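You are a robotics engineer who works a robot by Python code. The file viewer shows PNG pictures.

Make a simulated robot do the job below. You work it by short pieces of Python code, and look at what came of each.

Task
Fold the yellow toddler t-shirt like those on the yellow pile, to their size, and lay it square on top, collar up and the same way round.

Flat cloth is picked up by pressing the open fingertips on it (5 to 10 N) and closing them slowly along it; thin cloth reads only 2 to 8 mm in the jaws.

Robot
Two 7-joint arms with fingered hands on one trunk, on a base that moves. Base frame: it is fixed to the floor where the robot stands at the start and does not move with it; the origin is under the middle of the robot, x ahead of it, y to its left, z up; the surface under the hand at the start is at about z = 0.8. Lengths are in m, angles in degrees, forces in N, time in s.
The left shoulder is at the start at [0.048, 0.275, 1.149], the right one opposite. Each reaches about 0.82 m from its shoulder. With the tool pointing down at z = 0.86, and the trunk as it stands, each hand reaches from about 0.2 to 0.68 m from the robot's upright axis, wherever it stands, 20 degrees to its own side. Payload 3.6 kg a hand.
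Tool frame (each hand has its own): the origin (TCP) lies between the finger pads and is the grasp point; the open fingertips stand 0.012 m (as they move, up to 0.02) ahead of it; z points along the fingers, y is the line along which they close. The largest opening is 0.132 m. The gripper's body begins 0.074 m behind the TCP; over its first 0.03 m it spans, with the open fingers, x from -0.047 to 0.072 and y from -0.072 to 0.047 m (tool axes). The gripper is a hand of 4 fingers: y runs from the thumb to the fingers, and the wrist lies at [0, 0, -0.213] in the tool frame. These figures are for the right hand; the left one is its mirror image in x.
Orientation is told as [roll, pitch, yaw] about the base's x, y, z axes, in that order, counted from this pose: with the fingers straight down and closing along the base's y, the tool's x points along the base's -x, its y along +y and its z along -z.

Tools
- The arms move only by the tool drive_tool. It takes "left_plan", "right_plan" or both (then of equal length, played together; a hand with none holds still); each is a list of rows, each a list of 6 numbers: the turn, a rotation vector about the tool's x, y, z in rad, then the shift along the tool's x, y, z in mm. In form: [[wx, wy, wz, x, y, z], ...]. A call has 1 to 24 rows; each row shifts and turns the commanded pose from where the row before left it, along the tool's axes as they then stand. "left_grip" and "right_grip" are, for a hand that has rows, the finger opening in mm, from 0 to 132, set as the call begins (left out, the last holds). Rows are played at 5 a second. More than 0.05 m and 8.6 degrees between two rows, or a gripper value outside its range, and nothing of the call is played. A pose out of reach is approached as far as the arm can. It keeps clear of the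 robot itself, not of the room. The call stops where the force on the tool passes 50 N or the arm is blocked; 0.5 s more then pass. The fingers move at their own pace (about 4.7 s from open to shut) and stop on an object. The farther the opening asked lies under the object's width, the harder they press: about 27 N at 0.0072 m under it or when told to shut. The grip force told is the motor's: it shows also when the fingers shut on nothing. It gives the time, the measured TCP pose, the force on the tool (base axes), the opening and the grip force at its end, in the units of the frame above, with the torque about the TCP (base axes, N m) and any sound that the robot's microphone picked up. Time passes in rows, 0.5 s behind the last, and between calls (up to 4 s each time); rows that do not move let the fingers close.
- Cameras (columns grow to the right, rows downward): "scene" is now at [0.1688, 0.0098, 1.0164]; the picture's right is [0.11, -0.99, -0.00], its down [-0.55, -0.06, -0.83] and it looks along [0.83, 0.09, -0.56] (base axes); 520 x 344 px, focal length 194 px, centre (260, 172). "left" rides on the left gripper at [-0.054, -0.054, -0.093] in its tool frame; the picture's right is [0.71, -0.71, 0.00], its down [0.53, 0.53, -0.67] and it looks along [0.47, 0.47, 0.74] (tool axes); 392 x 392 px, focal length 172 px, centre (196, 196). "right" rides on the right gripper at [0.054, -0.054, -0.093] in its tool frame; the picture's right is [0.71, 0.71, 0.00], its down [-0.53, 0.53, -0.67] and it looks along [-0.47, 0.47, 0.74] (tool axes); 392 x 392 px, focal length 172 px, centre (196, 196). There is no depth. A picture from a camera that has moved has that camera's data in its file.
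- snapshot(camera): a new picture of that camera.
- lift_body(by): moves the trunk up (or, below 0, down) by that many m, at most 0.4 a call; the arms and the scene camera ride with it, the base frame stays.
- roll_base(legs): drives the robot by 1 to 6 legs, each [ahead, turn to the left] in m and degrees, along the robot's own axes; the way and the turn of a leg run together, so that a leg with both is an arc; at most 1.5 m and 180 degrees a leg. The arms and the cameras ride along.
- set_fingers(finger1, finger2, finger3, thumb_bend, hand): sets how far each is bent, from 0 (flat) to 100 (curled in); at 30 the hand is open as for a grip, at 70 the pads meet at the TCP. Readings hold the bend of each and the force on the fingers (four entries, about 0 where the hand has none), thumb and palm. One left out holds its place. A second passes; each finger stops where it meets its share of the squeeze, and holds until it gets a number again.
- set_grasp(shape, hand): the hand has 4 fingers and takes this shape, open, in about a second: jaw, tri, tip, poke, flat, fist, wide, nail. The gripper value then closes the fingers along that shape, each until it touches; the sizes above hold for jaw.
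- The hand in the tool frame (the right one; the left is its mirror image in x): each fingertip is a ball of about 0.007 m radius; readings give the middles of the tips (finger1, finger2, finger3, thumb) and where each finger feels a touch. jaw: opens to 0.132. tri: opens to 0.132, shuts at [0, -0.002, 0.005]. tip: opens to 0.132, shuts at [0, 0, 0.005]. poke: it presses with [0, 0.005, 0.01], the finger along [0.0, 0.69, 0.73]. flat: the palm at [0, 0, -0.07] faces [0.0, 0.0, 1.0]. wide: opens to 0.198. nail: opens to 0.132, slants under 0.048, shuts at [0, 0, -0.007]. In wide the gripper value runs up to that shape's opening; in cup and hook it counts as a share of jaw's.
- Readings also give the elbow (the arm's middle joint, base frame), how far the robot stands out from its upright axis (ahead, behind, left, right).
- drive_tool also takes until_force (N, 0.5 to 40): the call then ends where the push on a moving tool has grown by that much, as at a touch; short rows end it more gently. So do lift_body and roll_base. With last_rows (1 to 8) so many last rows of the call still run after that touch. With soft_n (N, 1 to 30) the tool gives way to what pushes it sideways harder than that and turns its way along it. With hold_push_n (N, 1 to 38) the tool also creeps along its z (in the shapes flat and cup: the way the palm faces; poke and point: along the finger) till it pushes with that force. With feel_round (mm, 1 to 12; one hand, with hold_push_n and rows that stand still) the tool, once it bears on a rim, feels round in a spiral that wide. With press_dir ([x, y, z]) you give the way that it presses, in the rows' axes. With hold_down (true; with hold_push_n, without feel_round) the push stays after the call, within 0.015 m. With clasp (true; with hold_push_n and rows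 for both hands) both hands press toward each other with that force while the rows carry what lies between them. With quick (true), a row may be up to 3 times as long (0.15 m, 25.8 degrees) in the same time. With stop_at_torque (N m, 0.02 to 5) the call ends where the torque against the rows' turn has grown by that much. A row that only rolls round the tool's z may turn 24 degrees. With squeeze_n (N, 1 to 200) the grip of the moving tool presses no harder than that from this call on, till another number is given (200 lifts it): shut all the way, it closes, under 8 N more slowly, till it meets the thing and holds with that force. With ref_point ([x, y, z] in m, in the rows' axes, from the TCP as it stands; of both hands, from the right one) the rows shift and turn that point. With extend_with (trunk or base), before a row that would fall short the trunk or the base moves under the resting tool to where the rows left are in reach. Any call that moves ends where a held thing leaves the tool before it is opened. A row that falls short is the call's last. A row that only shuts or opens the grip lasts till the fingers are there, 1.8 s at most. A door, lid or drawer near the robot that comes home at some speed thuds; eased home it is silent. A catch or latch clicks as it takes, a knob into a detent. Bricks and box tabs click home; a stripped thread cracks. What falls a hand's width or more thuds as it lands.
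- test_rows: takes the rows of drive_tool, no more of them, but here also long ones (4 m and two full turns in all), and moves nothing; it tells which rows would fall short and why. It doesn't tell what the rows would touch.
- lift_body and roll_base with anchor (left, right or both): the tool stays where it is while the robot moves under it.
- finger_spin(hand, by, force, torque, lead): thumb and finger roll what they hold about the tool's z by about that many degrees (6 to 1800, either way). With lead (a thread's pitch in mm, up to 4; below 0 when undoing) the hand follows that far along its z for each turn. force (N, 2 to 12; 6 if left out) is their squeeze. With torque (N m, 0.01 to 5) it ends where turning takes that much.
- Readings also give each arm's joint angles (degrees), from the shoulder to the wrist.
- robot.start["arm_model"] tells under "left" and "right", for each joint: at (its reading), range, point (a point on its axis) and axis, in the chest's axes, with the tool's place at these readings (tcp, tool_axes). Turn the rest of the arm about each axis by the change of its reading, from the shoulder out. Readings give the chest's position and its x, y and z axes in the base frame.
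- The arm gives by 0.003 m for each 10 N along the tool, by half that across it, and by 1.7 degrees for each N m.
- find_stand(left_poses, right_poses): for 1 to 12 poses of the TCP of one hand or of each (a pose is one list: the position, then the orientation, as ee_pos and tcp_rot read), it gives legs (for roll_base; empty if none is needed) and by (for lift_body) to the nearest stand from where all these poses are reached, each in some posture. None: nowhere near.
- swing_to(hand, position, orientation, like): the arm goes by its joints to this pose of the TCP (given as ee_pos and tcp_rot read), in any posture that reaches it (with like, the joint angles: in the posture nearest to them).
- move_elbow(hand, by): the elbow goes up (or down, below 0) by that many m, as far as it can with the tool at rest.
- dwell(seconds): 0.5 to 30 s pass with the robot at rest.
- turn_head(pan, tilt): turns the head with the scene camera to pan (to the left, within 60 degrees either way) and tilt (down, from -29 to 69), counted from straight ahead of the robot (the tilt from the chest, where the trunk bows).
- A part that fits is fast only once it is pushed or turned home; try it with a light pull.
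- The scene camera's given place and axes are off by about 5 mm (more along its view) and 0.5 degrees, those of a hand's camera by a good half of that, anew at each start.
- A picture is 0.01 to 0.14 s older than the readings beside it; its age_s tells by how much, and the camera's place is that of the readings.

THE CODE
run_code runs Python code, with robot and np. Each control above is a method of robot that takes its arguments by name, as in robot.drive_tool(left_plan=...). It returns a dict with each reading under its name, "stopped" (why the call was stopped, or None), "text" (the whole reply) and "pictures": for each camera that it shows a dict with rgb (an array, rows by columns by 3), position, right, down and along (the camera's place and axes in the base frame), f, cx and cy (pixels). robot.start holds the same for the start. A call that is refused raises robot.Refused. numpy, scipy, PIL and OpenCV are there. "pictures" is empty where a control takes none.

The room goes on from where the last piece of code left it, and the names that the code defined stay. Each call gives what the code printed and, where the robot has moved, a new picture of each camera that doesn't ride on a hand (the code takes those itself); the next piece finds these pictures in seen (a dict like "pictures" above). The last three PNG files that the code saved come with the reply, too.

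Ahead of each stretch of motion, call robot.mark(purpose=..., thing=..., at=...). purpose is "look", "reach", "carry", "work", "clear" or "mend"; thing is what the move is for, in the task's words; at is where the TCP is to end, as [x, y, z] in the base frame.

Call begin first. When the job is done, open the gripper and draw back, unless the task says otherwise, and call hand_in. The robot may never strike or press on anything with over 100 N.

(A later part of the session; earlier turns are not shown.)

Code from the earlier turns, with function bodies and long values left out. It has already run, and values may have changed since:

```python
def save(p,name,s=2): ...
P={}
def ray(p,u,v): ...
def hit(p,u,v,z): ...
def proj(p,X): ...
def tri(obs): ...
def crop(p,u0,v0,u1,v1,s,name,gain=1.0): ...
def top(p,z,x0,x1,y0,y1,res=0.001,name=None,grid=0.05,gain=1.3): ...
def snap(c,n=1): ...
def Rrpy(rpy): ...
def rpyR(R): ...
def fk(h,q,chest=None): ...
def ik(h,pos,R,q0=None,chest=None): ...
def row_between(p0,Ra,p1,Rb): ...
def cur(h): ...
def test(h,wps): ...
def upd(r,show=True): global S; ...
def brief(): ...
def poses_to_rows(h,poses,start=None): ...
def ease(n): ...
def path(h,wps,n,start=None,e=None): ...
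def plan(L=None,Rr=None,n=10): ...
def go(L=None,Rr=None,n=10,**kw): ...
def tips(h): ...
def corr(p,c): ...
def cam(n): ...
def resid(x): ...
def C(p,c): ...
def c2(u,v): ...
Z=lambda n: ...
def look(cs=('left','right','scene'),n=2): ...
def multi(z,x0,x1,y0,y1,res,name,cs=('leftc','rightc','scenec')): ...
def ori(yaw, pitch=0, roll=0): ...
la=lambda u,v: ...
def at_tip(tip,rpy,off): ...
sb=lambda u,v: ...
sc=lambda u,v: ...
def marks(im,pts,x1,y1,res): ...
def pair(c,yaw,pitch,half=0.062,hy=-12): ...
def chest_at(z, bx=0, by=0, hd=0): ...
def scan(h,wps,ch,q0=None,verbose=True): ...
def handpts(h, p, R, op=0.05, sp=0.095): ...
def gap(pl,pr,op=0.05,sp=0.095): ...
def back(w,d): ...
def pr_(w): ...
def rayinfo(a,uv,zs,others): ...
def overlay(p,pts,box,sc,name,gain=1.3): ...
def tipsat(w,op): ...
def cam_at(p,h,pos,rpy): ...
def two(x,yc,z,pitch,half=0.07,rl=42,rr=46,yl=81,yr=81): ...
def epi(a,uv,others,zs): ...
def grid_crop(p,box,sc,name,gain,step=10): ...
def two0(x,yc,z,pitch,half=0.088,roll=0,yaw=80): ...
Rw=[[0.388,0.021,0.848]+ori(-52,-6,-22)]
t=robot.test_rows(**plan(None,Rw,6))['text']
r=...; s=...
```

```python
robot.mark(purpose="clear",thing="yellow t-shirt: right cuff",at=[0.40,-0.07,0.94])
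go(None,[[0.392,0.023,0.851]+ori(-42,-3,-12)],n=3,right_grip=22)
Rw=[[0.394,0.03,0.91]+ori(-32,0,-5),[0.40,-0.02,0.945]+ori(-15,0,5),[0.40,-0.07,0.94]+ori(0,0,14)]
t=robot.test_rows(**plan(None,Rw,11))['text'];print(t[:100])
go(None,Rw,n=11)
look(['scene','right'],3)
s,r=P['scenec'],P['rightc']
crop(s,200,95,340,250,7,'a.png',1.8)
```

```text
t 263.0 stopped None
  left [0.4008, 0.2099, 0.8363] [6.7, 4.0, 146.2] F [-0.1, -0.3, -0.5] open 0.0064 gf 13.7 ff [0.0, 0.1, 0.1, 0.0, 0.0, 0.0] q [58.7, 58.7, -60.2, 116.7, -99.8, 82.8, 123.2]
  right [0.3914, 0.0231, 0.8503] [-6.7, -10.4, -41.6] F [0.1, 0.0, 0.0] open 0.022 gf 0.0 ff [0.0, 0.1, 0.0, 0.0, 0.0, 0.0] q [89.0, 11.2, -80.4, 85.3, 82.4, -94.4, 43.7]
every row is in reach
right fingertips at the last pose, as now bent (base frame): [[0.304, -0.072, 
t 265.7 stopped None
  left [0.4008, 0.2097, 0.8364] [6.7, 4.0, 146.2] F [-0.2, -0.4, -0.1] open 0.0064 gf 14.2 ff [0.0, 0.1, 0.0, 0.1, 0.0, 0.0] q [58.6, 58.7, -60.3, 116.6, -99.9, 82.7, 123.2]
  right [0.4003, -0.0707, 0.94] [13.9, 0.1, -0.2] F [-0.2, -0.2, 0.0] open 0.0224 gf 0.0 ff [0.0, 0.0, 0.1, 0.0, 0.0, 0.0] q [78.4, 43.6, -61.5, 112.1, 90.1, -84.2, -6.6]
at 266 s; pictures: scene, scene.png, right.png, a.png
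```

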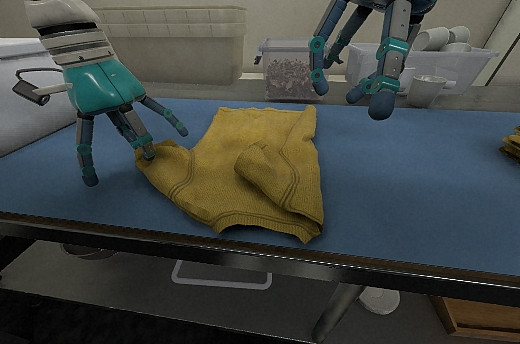

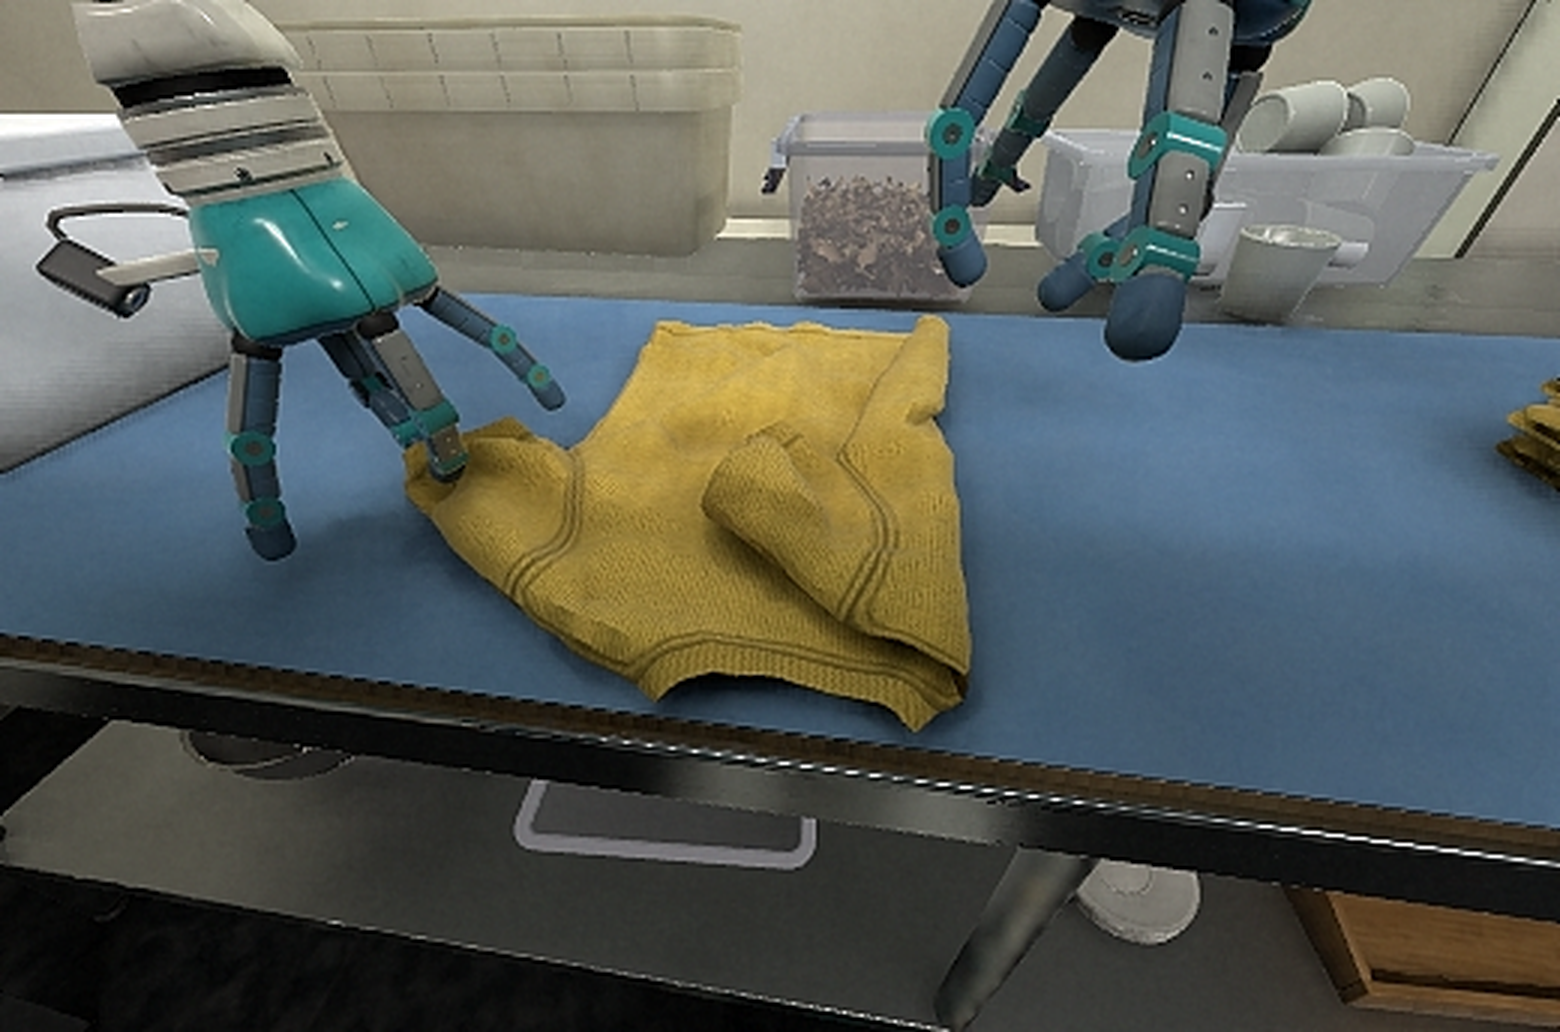

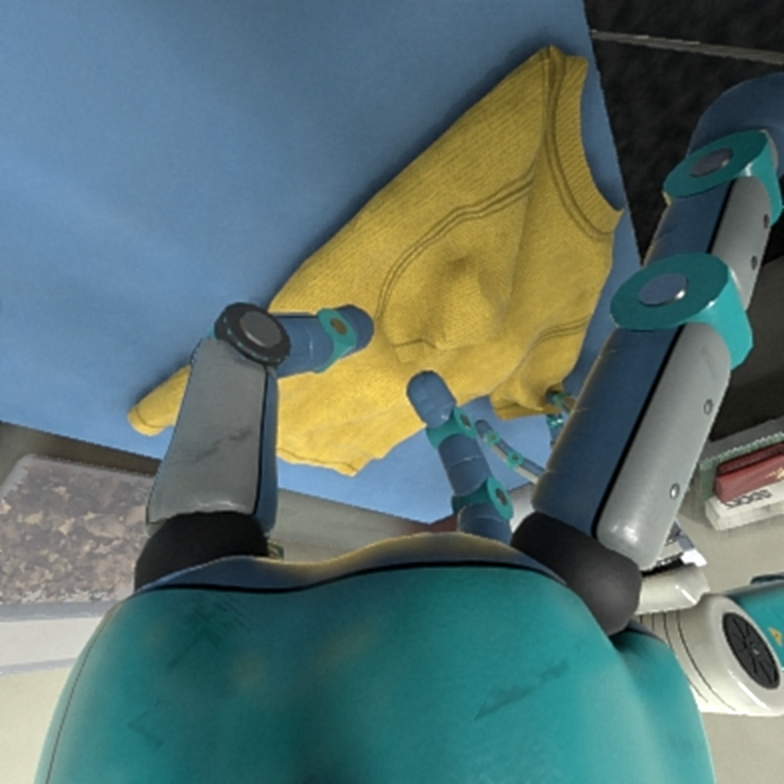

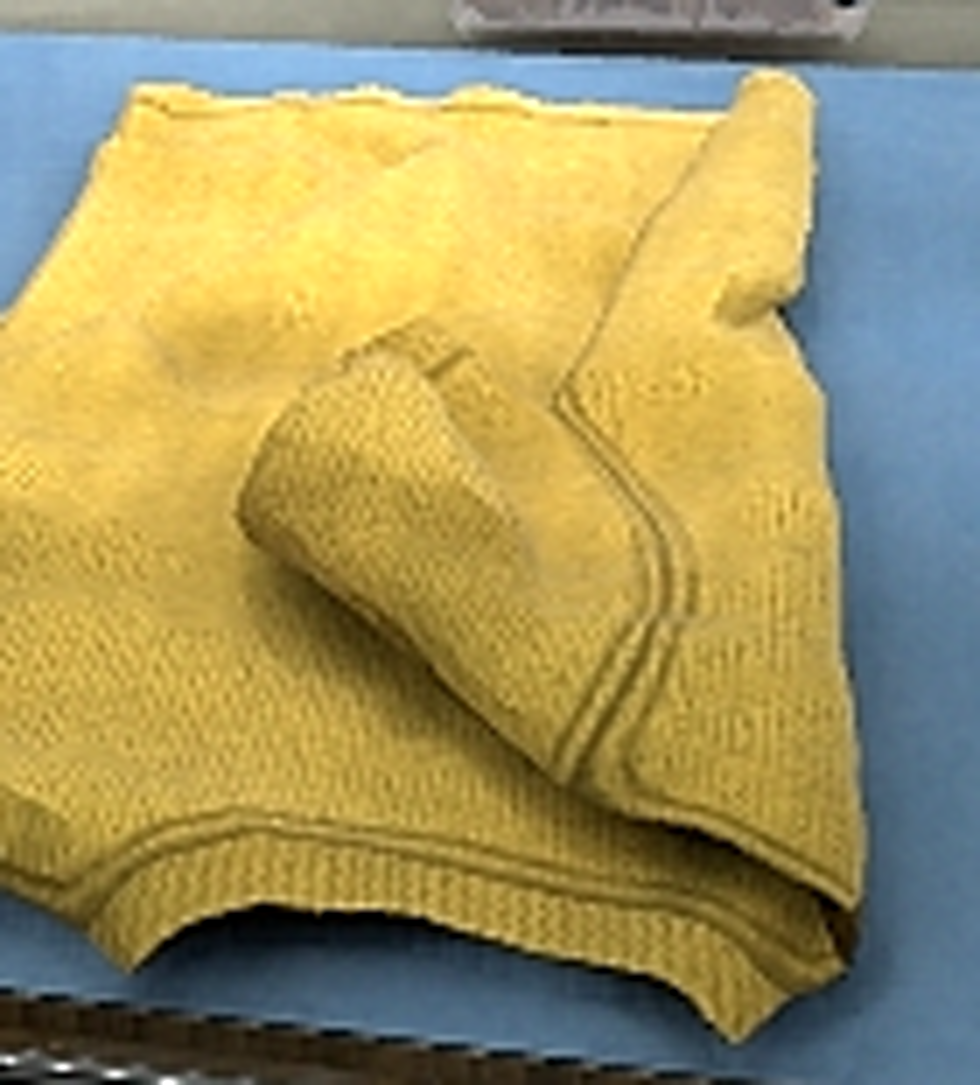

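```python
robot.mark(purpose="work",thing="yellow t-shirt: fold the left side in",at=[0.393,-0.004,0.855])
Lw=[[0.40,0.172,0.893]+ori(157,8,-4),[0.398,0.10,0.92]+ori(168,12,2),[0.395,0.03,0.895]+ori(177,10,12),[0.393,-0.002,0.857]+ori(182,5,20)]
Rw=[[0.50,-0.15,0.93]+ori(0,-8,20),[0.585,-0.16,0.91]+ori(0,-15,25)]
print(min(gap(a,b,0.03,0.095) for a,b in zip(path('left',Lw,18),path('right',Rw,18))))
t=robot.test_rows(**plan(Lw,Rw,18))['text'];print(t[:600])
if t.startswith('every'):
    go(Lw,Rw,n=18)
    look(['scene','right','left'],2)
```

```text
0.11268078114937122
every row is in reach
left fingertips at the last pose, as now bent (base frame): [[0.318, -0.003, 0.859], [0.393, -0.014, 0.85], [0.468, 0.002, 0.848], [0.393, -0.003, 0.853]]
right fingertips at the last pose, as now bent (base frame): [[0.49, -0.163, 0.893], [0.584, -0.141, 0.913], [0.676, -0.163, 0.943], [0.588, -0.173, 0.899]]
t 269.7 stopped None
  left [0.3936, -0.0019, 0.8565] [-20.1, -4.3, -177.9] F [-0.3, -0.1, -0.2] open 0.006 gf 13.9 ff [0.0, 0.0, 0.1, 0.0, 0.0, 0.0] q [106.7, 8.6, -102.4, 76.2, -68.1, 83.1, 172.3]
  right [0.5857, -0.159, 0.9098] [24.8, -15.1, 0.1] F [-0.2, -0.2, 0.4] open 0.0224 gf 0.0 ff [0.0, 0.0, 0.1, 0.0, 0.0, 0.1] q [70.0, 48.2, -57.1, 83.1, 87.4, -67.2, -48.4]
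at 270 s; pictures: scene, scene.png, right.png, left.png
```

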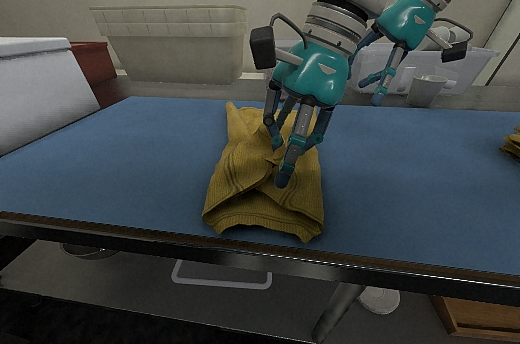

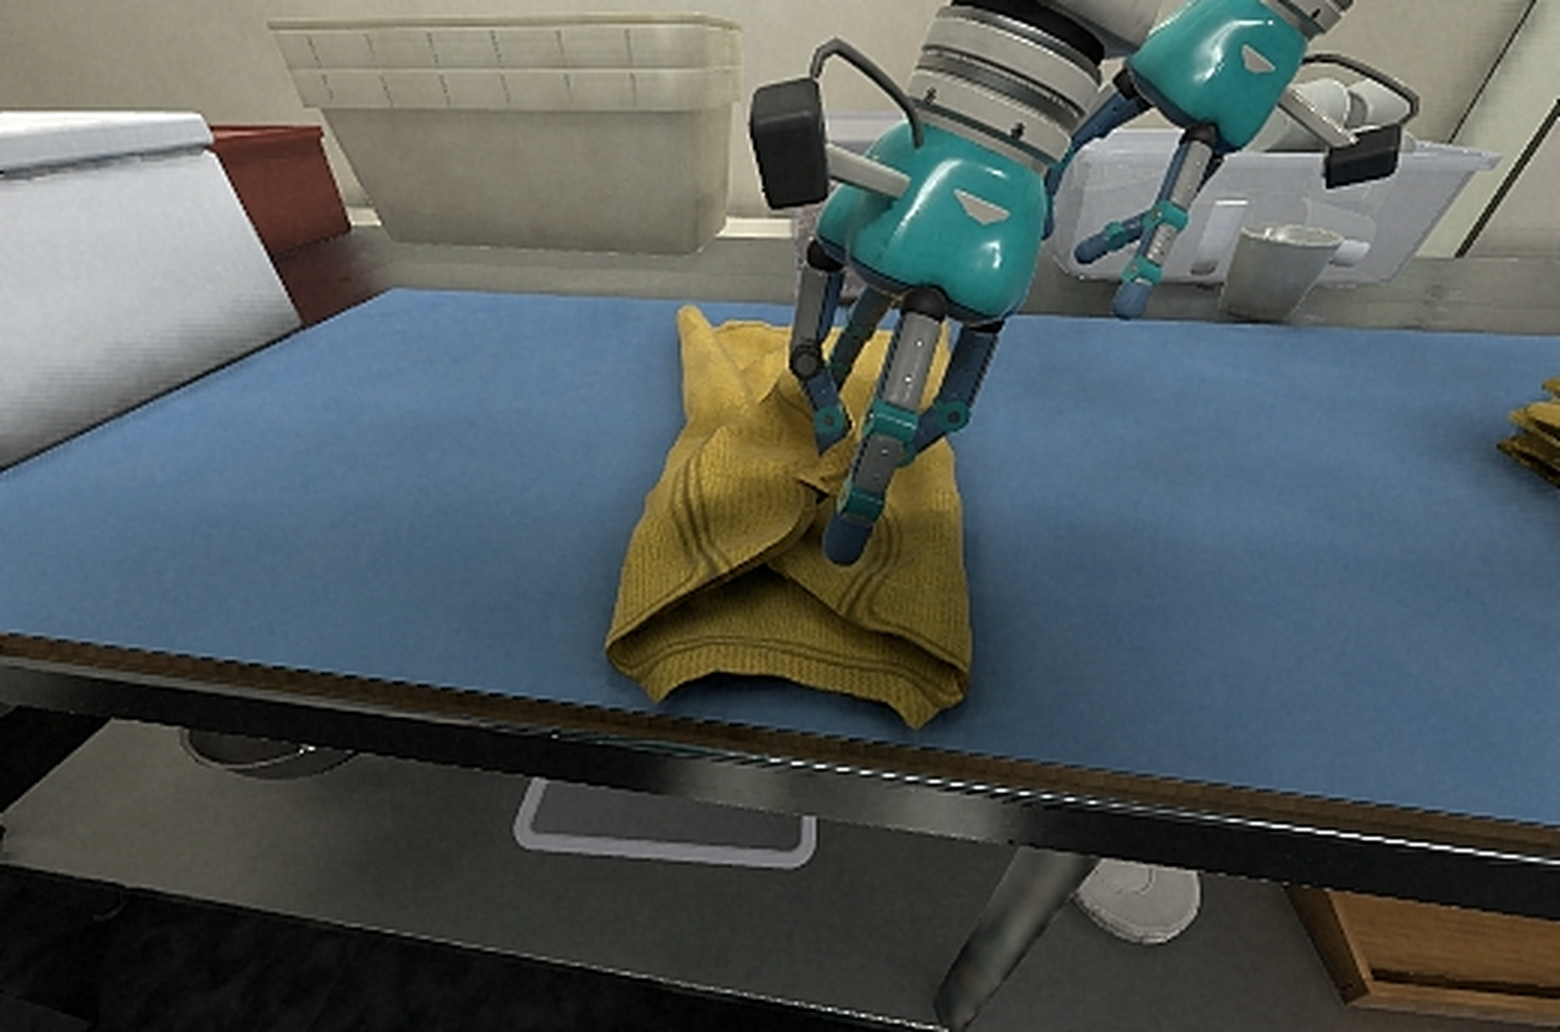

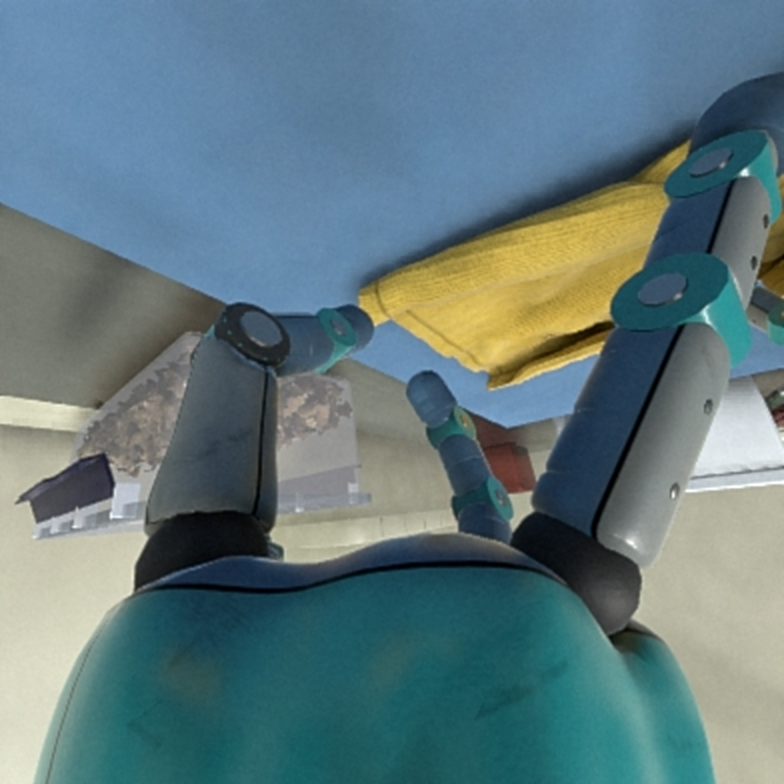

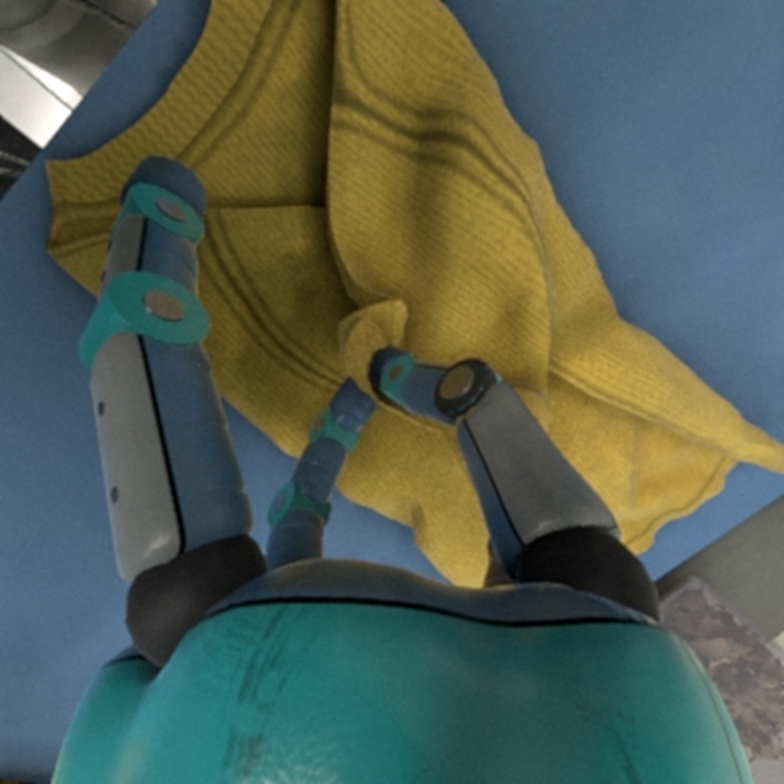

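```python
s,l,r=P['scenec'],P['leftc'],P['rightc']
for uv in [(202,218),(207,197),(216,165),(228,140),(227,120),(226,104)]:
    print(uv,np.round(hit(s,*uv,0.82),3),np.round(hit(s,*uv,0.83),3))
for uv in [(222,0),(250,50),(268,70),(285,110),(310,159),(345,190),(390,222)]:
    print('l',uv,np.round(hit(l,*uv,0.82),3),np.round(hit(l,*uv,0.83),3))
top(s,0.822,0.26,0.72,-0.2,0.2,0.0007,'a.png',gain=1.7)
```

```text
(202, 218) [0.296 0.086 0.82 ] [0.289 0.081 0.83 ]
(207, 197) [0.331 0.09  0.82 ] [0.321 0.085 0.83 ]
(216, 165) [0.402 0.096 0.82 ] [0.388 0.091 0.83 ]
(228, 140) [0.484 0.093 0.82 ] [0.466 0.088 0.83 ]
(227, 120) [0.578 0.114 0.82 ] [0.555 0.108 0.83 ]
(226, 104) [0.685 0.139 0.82 ] [0.656 0.132 0.83 ]
l (222, 0) [0.333 0.091 0.82 ] [0.334 0.086 0.83 ]
l (250, 50) [0.365 0.09  0.82 ] [0.364 0.085 0.83 ]
l (268, 70) [0.385 0.094 0.82 ] [0.382 0.088 0.83 ]
l (285, 110) [0.418 0.089 0.82 ] [0.413 0.084 0.83 ]
l (310, 159) [0.475 0.085 0.82 ] [0.466 0.08  0.83 ]
l (345, 190) [0.541 0.099 0.82 ] [0.528 0.093 0.83 ]
l (390, 222) [0.648 0.128 0.82 ] [0.627 0.12  0.83 ]
at 270 s; pictures: a.png
```

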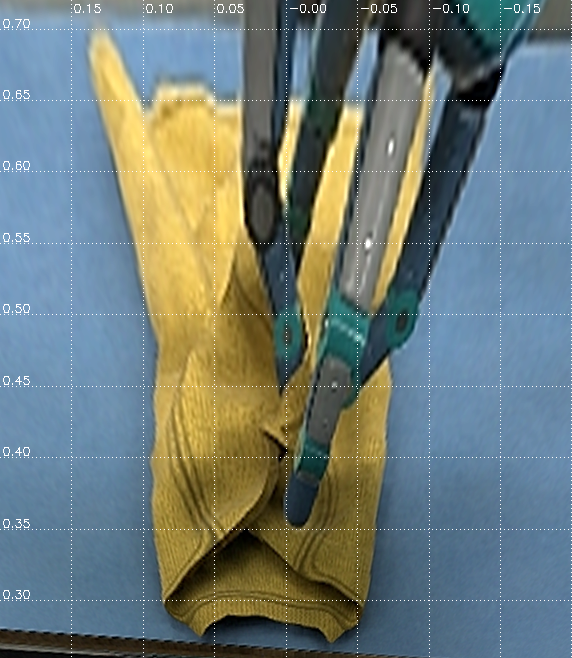

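```python
go([[0.39,0.009,0.848]+ori(181,3,18)],None,n=3)
upd(robot.drive_tool(left_plan=Z(2),left_grip=22))
robot.mark(purpose="reach",thing="yellow t-shirt: hem corners of the side flaps",at=[0.585,0.17,0.91])
Lw=[[0.39,-0.002,0.905]+ori(176,2,10),[0.45,0.07,0.95]+ori(176,-6,-8),[0.575,0.17,0.915]+ori(180,-15,-25)]
t=robot.test_rows(**plan(Lw,None,16))['text'];print(t[:400])
if t.startswith('every'):
    go(Lw,None,n=16)
    look(['scene','right','left'],3)
    s,l,r=P['scenec'],P['leftc'],P['rightc']
```

```text
t 271.0 stopped None
  left [0.3898, 0.0091, 0.849] [-17.9, -2.5, -179.1] F [-0.3, -0.4, -0.4] open 0.006 gf 14.1 ff [0.0, 0.0, 0.1, 0.1, 0.0, 0.0] q [111.5, 10.1, -109.6, 82.6, -64.4, 73.0, 172.7]
  right [0.5856, -0.1593, 0.9105] [24.8, -15.1, 0.0] F [-0.2, -0.2, 0.4] open 0.0224 gf 0.0 ff [0.0, 0.0, 0.0, 0.1, 0.1, 0.0] q [69.8, 48.1, -57.1, 83.1, 87.2, -67.1, -48.4]
t 272.2 stopped None
  left [0.3901, 0.009, 0.8489] [-17.9, -2.5, -179.1] F [-0.4, -0.5, -0.4] open 0.0224 gf 0.1 ff [0.1, 0.0, 0.1, 0.0, 0.1, 0.1] q [111.5, 10.1, -109.5, 82.5, -64.5, 73.0, 172.6]
  right [0.5858, -0.1592, 0.9103] [24.8, -15.1, 0.0] F [-0.2, 0.1, 0.3] open 0.0224 gf 0.2 ff [0.0, 0.1, 0.0, 0.1, 0.1, 0.1] q [69.8, 48.1, -57.1, 83.1, 87.2, -67.1, -48.4]
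every row is in reach
left fingertips at the last pose, as now bent (base frame): [[0.481, 0.173, 0.898], [0.574, 0.151, 0.918], [0.666, 0.174, 0.949], [0.578, 0.184, 0.903]]
t 275.8 stopped None
  left [0.5757, 0.1703, 0.9148] [25.0, 14.8, 179.8] F [-0.1, -0.5, -0.5] open 0.0224 gf 0.0 ff [0.0, 0.1, 0.1, 0.0, 0.1, 0.0] q [93.0, 56.1, -95.8, 86.6, -66.7, 44.6, 126.8]
  right [0.5859, -0.1591, 0.9103] [24.8, -15.1, 0.0] F [-0.3, -0.1, 0.3] open 0.0224 gf 0.1 ff [0.0, 0.1, 0.0, 0.0, 0.0, 0.0] q [69.8, 48.1, -57.1, 83.1, 87.2, -67.1, -48.3]
at 276 s; pictures: scene, scene.png, right.png, left.png
```

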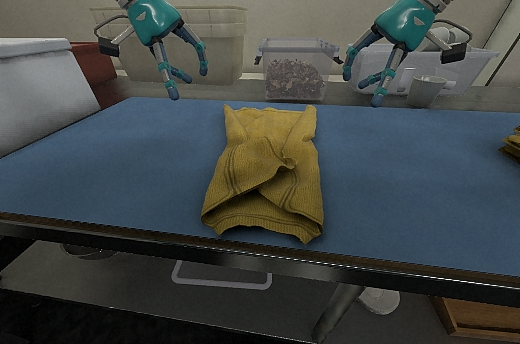

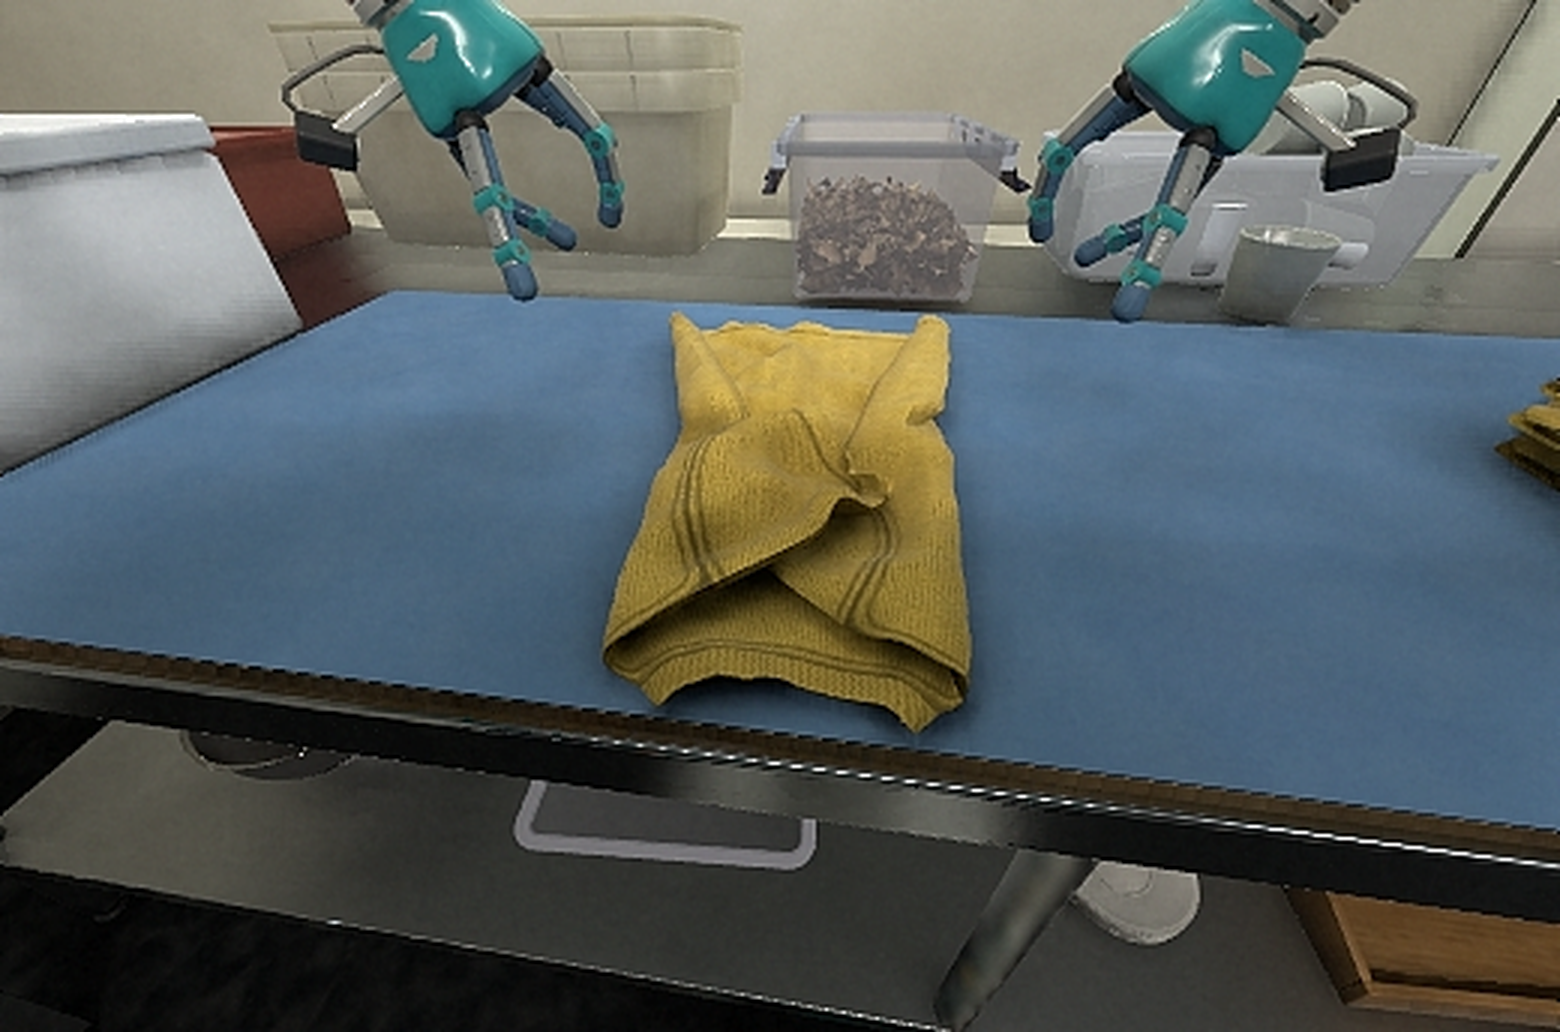

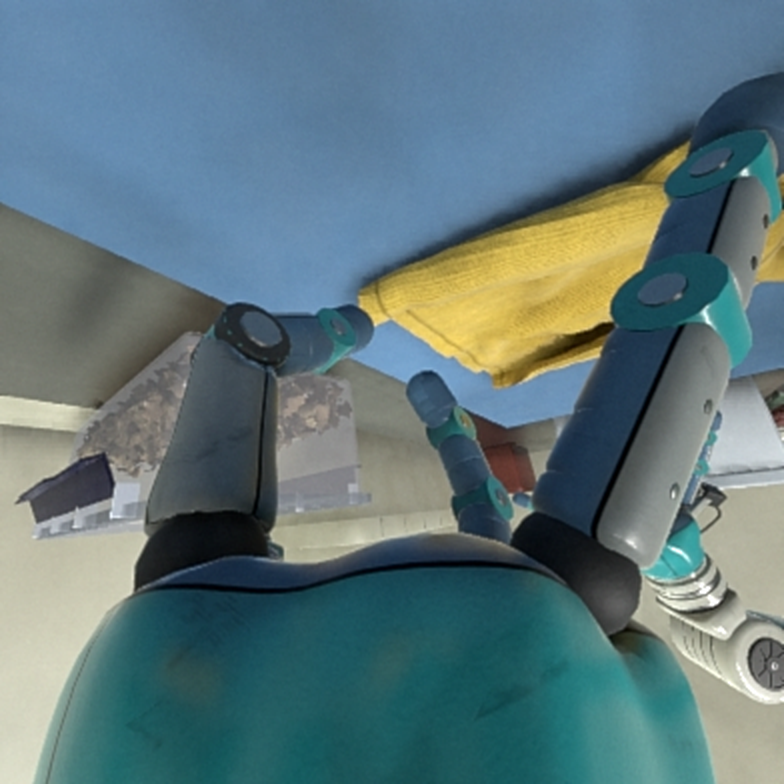

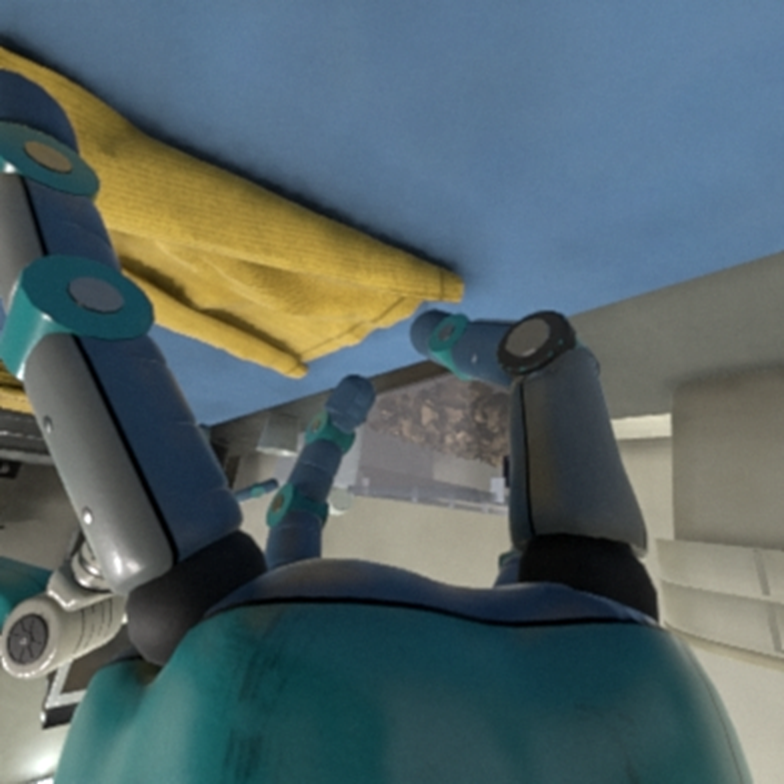

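```python
grid_crop(s,(205,95,335,175),9,'a.png',1.7);grid_crop(l,(50,50,245,200),5,'b.png',1.6);grid_crop(r,(170,70,350,205),6,'c.png',1.25)
print('L corner',tri([(s,226,104.5),(l,230,150.5),(r,250,193)]))
print('R corner',tri([(s,307,105.5),(r,187,162),(l,152,188)]))
print('L far-out',hit(l,231,138,0.82),'R far-out',hit(r,180,146,0.82))
```

```text
L corner (array([0.64976612, 0.13156126, 0.82935198]), [array([-0.4,  1.3]), array([-0.9,  0.7]), array([-0.4,  1.1])])
R corner (array([ 0.651328  , -0.07987039,  0.82971341]), [array([0.9, 1.7]), array([2.1, 0.6]), array([1.3, 1.6])])
L far-out [0.64066818 0.14157342 0.82      ] R far-out [ 0.64212384 -0.10684183  0.82      ]
at 276 s; pictures: a.png, b.png, c.png
```

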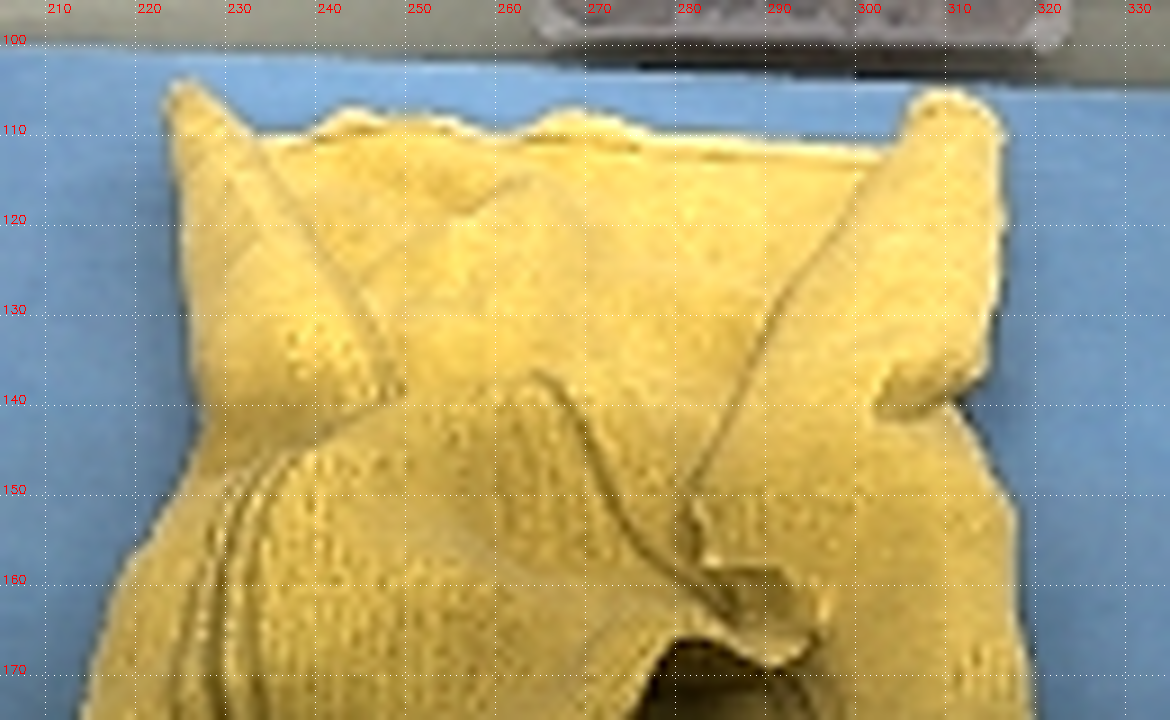

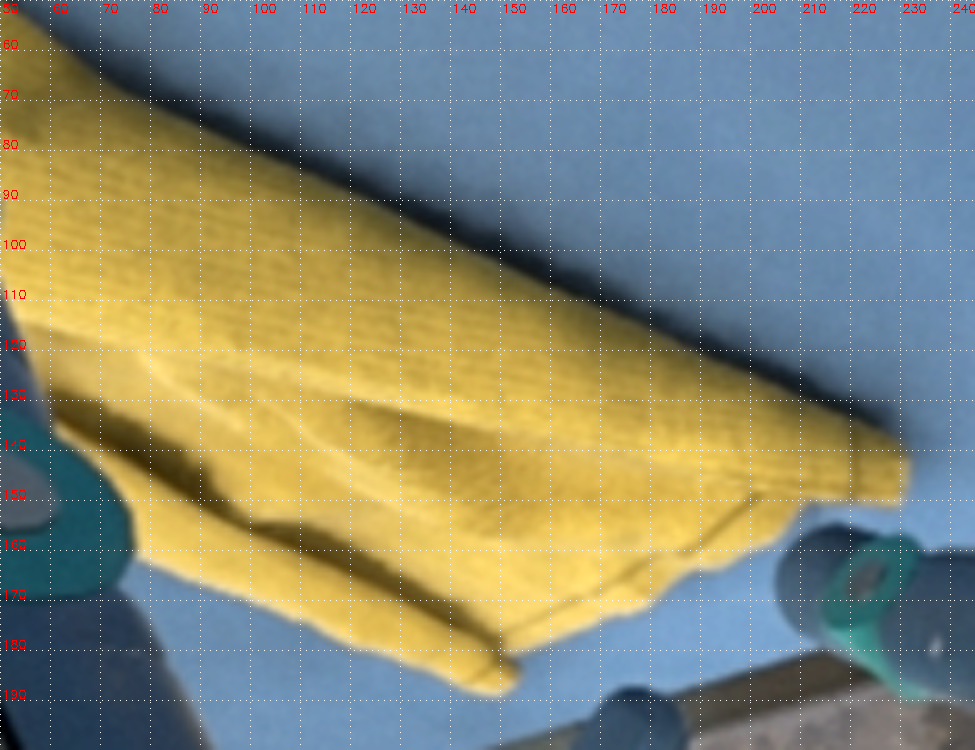

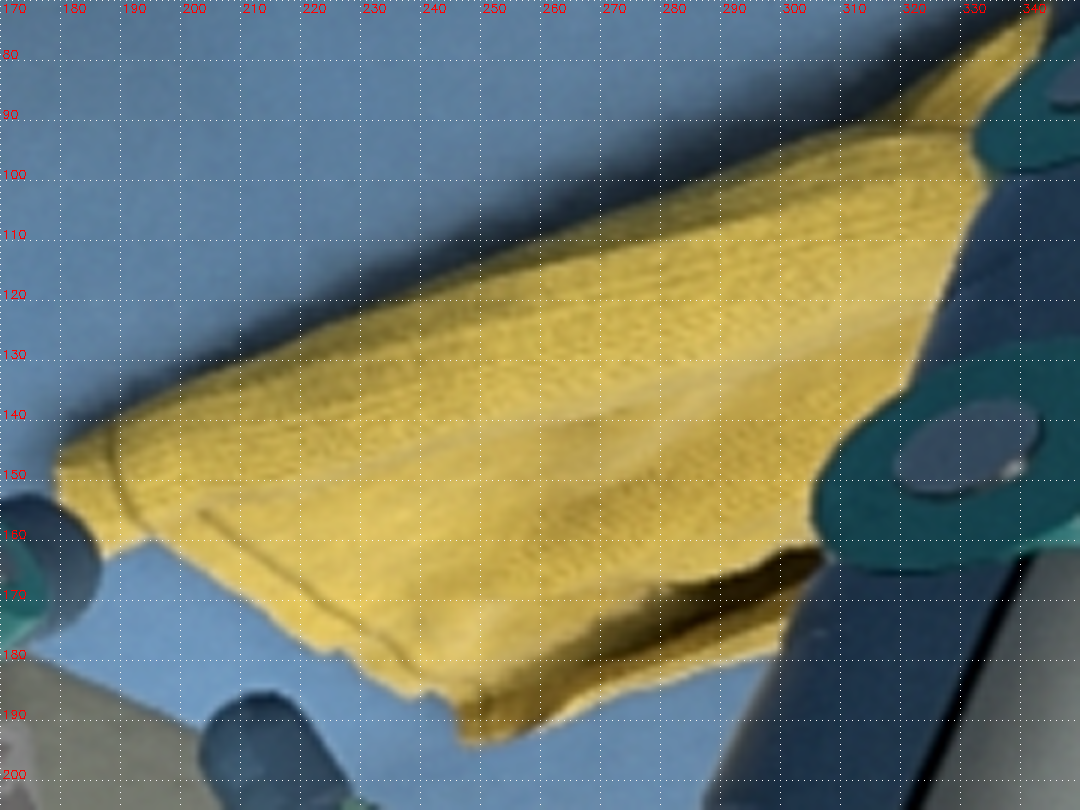

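```python
GL=[0.622,0.119,0.8285]+ori(176,-7,-5);GR=[0.622,-0.083,0.8285]+ori(4,-7,5)
EL=[0.620,0.068,0.840]+ori(178,-9,-5);ER=[0.620,-0.055,0.840]+ori(2,-9,5)
Lw=[[0.612,0.128,0.875]+ori(177,-9,-10),GL];Rw=[[0.614,-0.095,0.875]+ori(3,-9,10),GR]
print(test('left',Lw+[EL]));print(test('right',Rw+[ER]))
print(gap(pr_(EL),pr_(ER),0.02))
t=robot.test_rows(**plan(Lw,Rw,10))['text'];print(t[:100])
if t.startswith('every'):
    robot.mark(purpose="reach",thing="yellow t-shirt: hem corners of the side flaps",at=GR[:3])
    go(Lw,Rw,n=10,left_grip=36,right_grip=44)
    look(['scene','right','left'],2)
```

```text
every row is in reach
left fingertips at the last pose, as now bent (base frame): [[0.523, 0.072, 0.835], [0.62, 0.049, 0.837], [0.714, 0.065, 0.866], [0.621, 0.085, 0.834]]
every row is in reach
right fingertips at the last pose, as now bent (base frame): [[0.523, -0.059, 0.834], [0.619, -0.036, 0.837], [0.712, -0.052, 0.864], [0.621, -0.072, 0.834]]
0.02167264204175877
every row is in reach
left fingertips at the last pose, as now bent (base frame): [[0.526, 0.126, 0.
t 278.3 stopped None
  left [0.6217, 0.1184, 0.8284] [4.3, 7.5, 176.2] F [0.0, 0.0, -0.4] open 0.0356 gf 0.1 ff [0.1, 0.1, 0.0, 0.1, 0.0, 0.0] q [92.4, 24.4, -102.5, 49.2, -69.0, 60.9, 124.7]
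  right [0.621, -0.083, 0.8288] [4.5, -7.2, 4.1] F [0.0, -0.2, 0.4] open 0.0436 gf 0.0 ff [0.0, 0.1, 0.0, 0.1, 0.0, 0.0] q [81.1, 17.4, -68.8, 42.8, 79.4, -76.0, -54.2]
at 278 s; pictures: scene, scene.png, right.png, left.png
```

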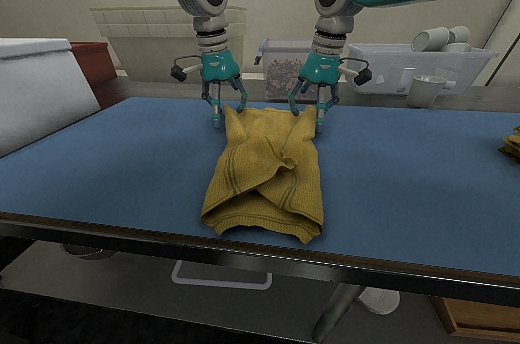

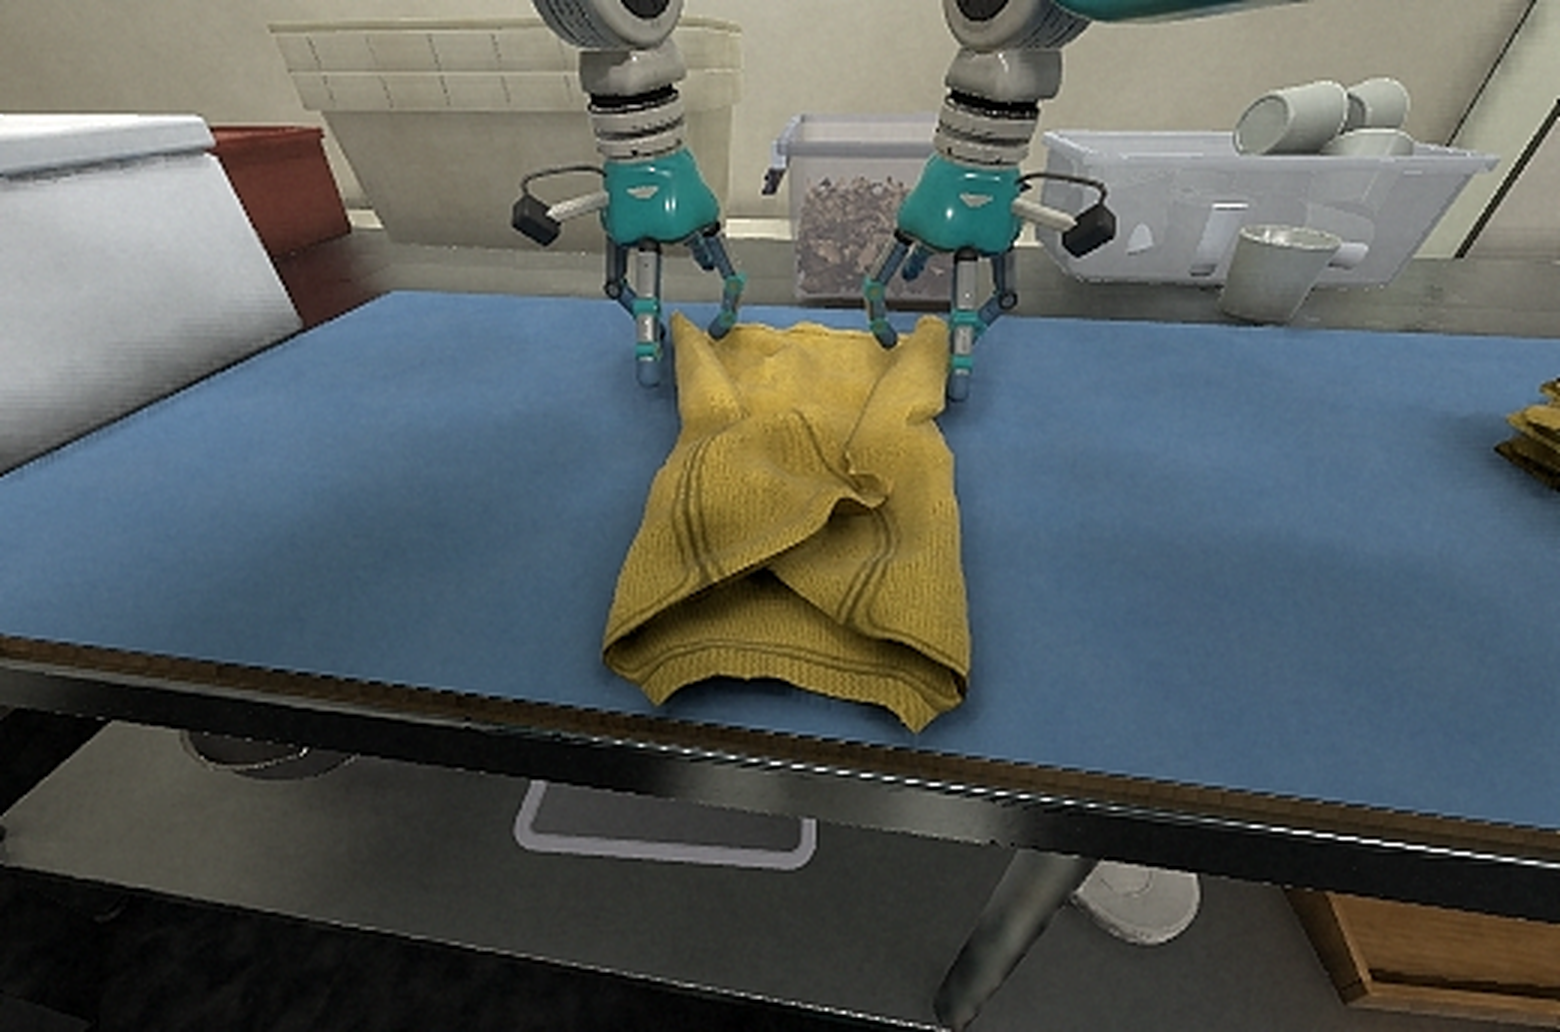

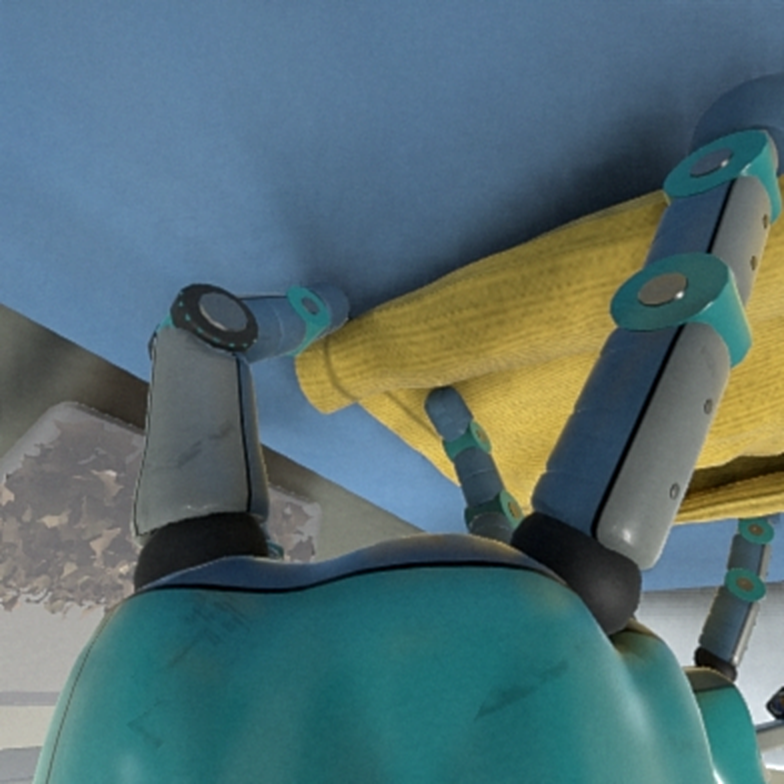

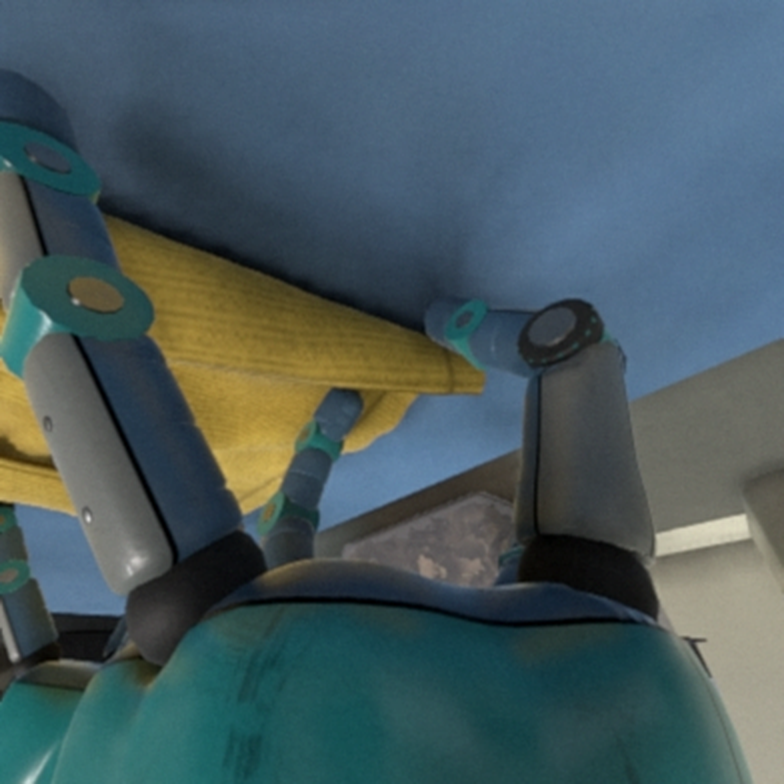

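```python
rows=[[0,0,0,0,0,0.8]]*2+Z(8)
upd(robot.drive_tool(left_plan=rows,right_plan=rows,left_grip=0,right_grip=0,squeeze_n=10))
robot.mark(purpose="work",thing="yellow t-shirt: fold the flaps in at the hem",at=ER[:3])
Lw=[[0.621,0.10,0.843]+ori(177,-8,-5),[0.620,0.068,0.841]+ori(178,-8,-3)]
Rw=[[0.621,-0.073,0.840]+ori(3,-8,5),[0.620,-0.055,0.839]+ori(2,-8,3)]
go(Lw,Rw,n=7)
look(['scene','right','left'],2)
s,l,r=P['scenec'],P['leftc'],P['rightc']
```

```text
t 282.5 stopped None
  left [0.6219, 0.1185, 0.8273] [4.3, 7.5, 176.2] F [-0.3, -0.3, 0.6] open 0.0 gf 9.5 ff [0.1, 0.1, 0.1, 0.1, 0.1, 0.0] q [92.2, 24.3, -102.4, 48.9, -69.0, 60.9, 124.5]
  right [0.6215, -0.0828, 0.8288] [4.6, -7.1, 4.0] F [0.1, 0.1, 3.5] open 0.0 gf 9.6 ff [0.9, 0.0, 0.0, 0.0, 0.1, 0.0] q [81.1, 17.1, -68.7, 42.1, 79.4, -76.0, -54.6]
t 284.4 stopped None
  left [0.62, 0.068, 0.841] [2.7, 7.9, 177.9] F [-0.1, -0.3, 0.0] open 0.0 gf 10.0 ff [0.0, 0.1, 0.0, 0.1, 0.0, 0.0] q [94.7, 16.2, -102.5, 42.1, -68.9, 64.1, 129.0]
  right [0.6201, -0.0549, 0.8369] [2.7, -8.4, 2.2] F [-0.1, -0.5, 0.3] open 0.0 gf 9.9 ff [0.0, 0.1, 0.0, 0.0, 0.0, 0.0] q [83.5, 12.8, -69.5, 39.5, 77.3, -76.6, -50.0]
at 284 s; pictures: scene, scene.png, right.png, left.png
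```

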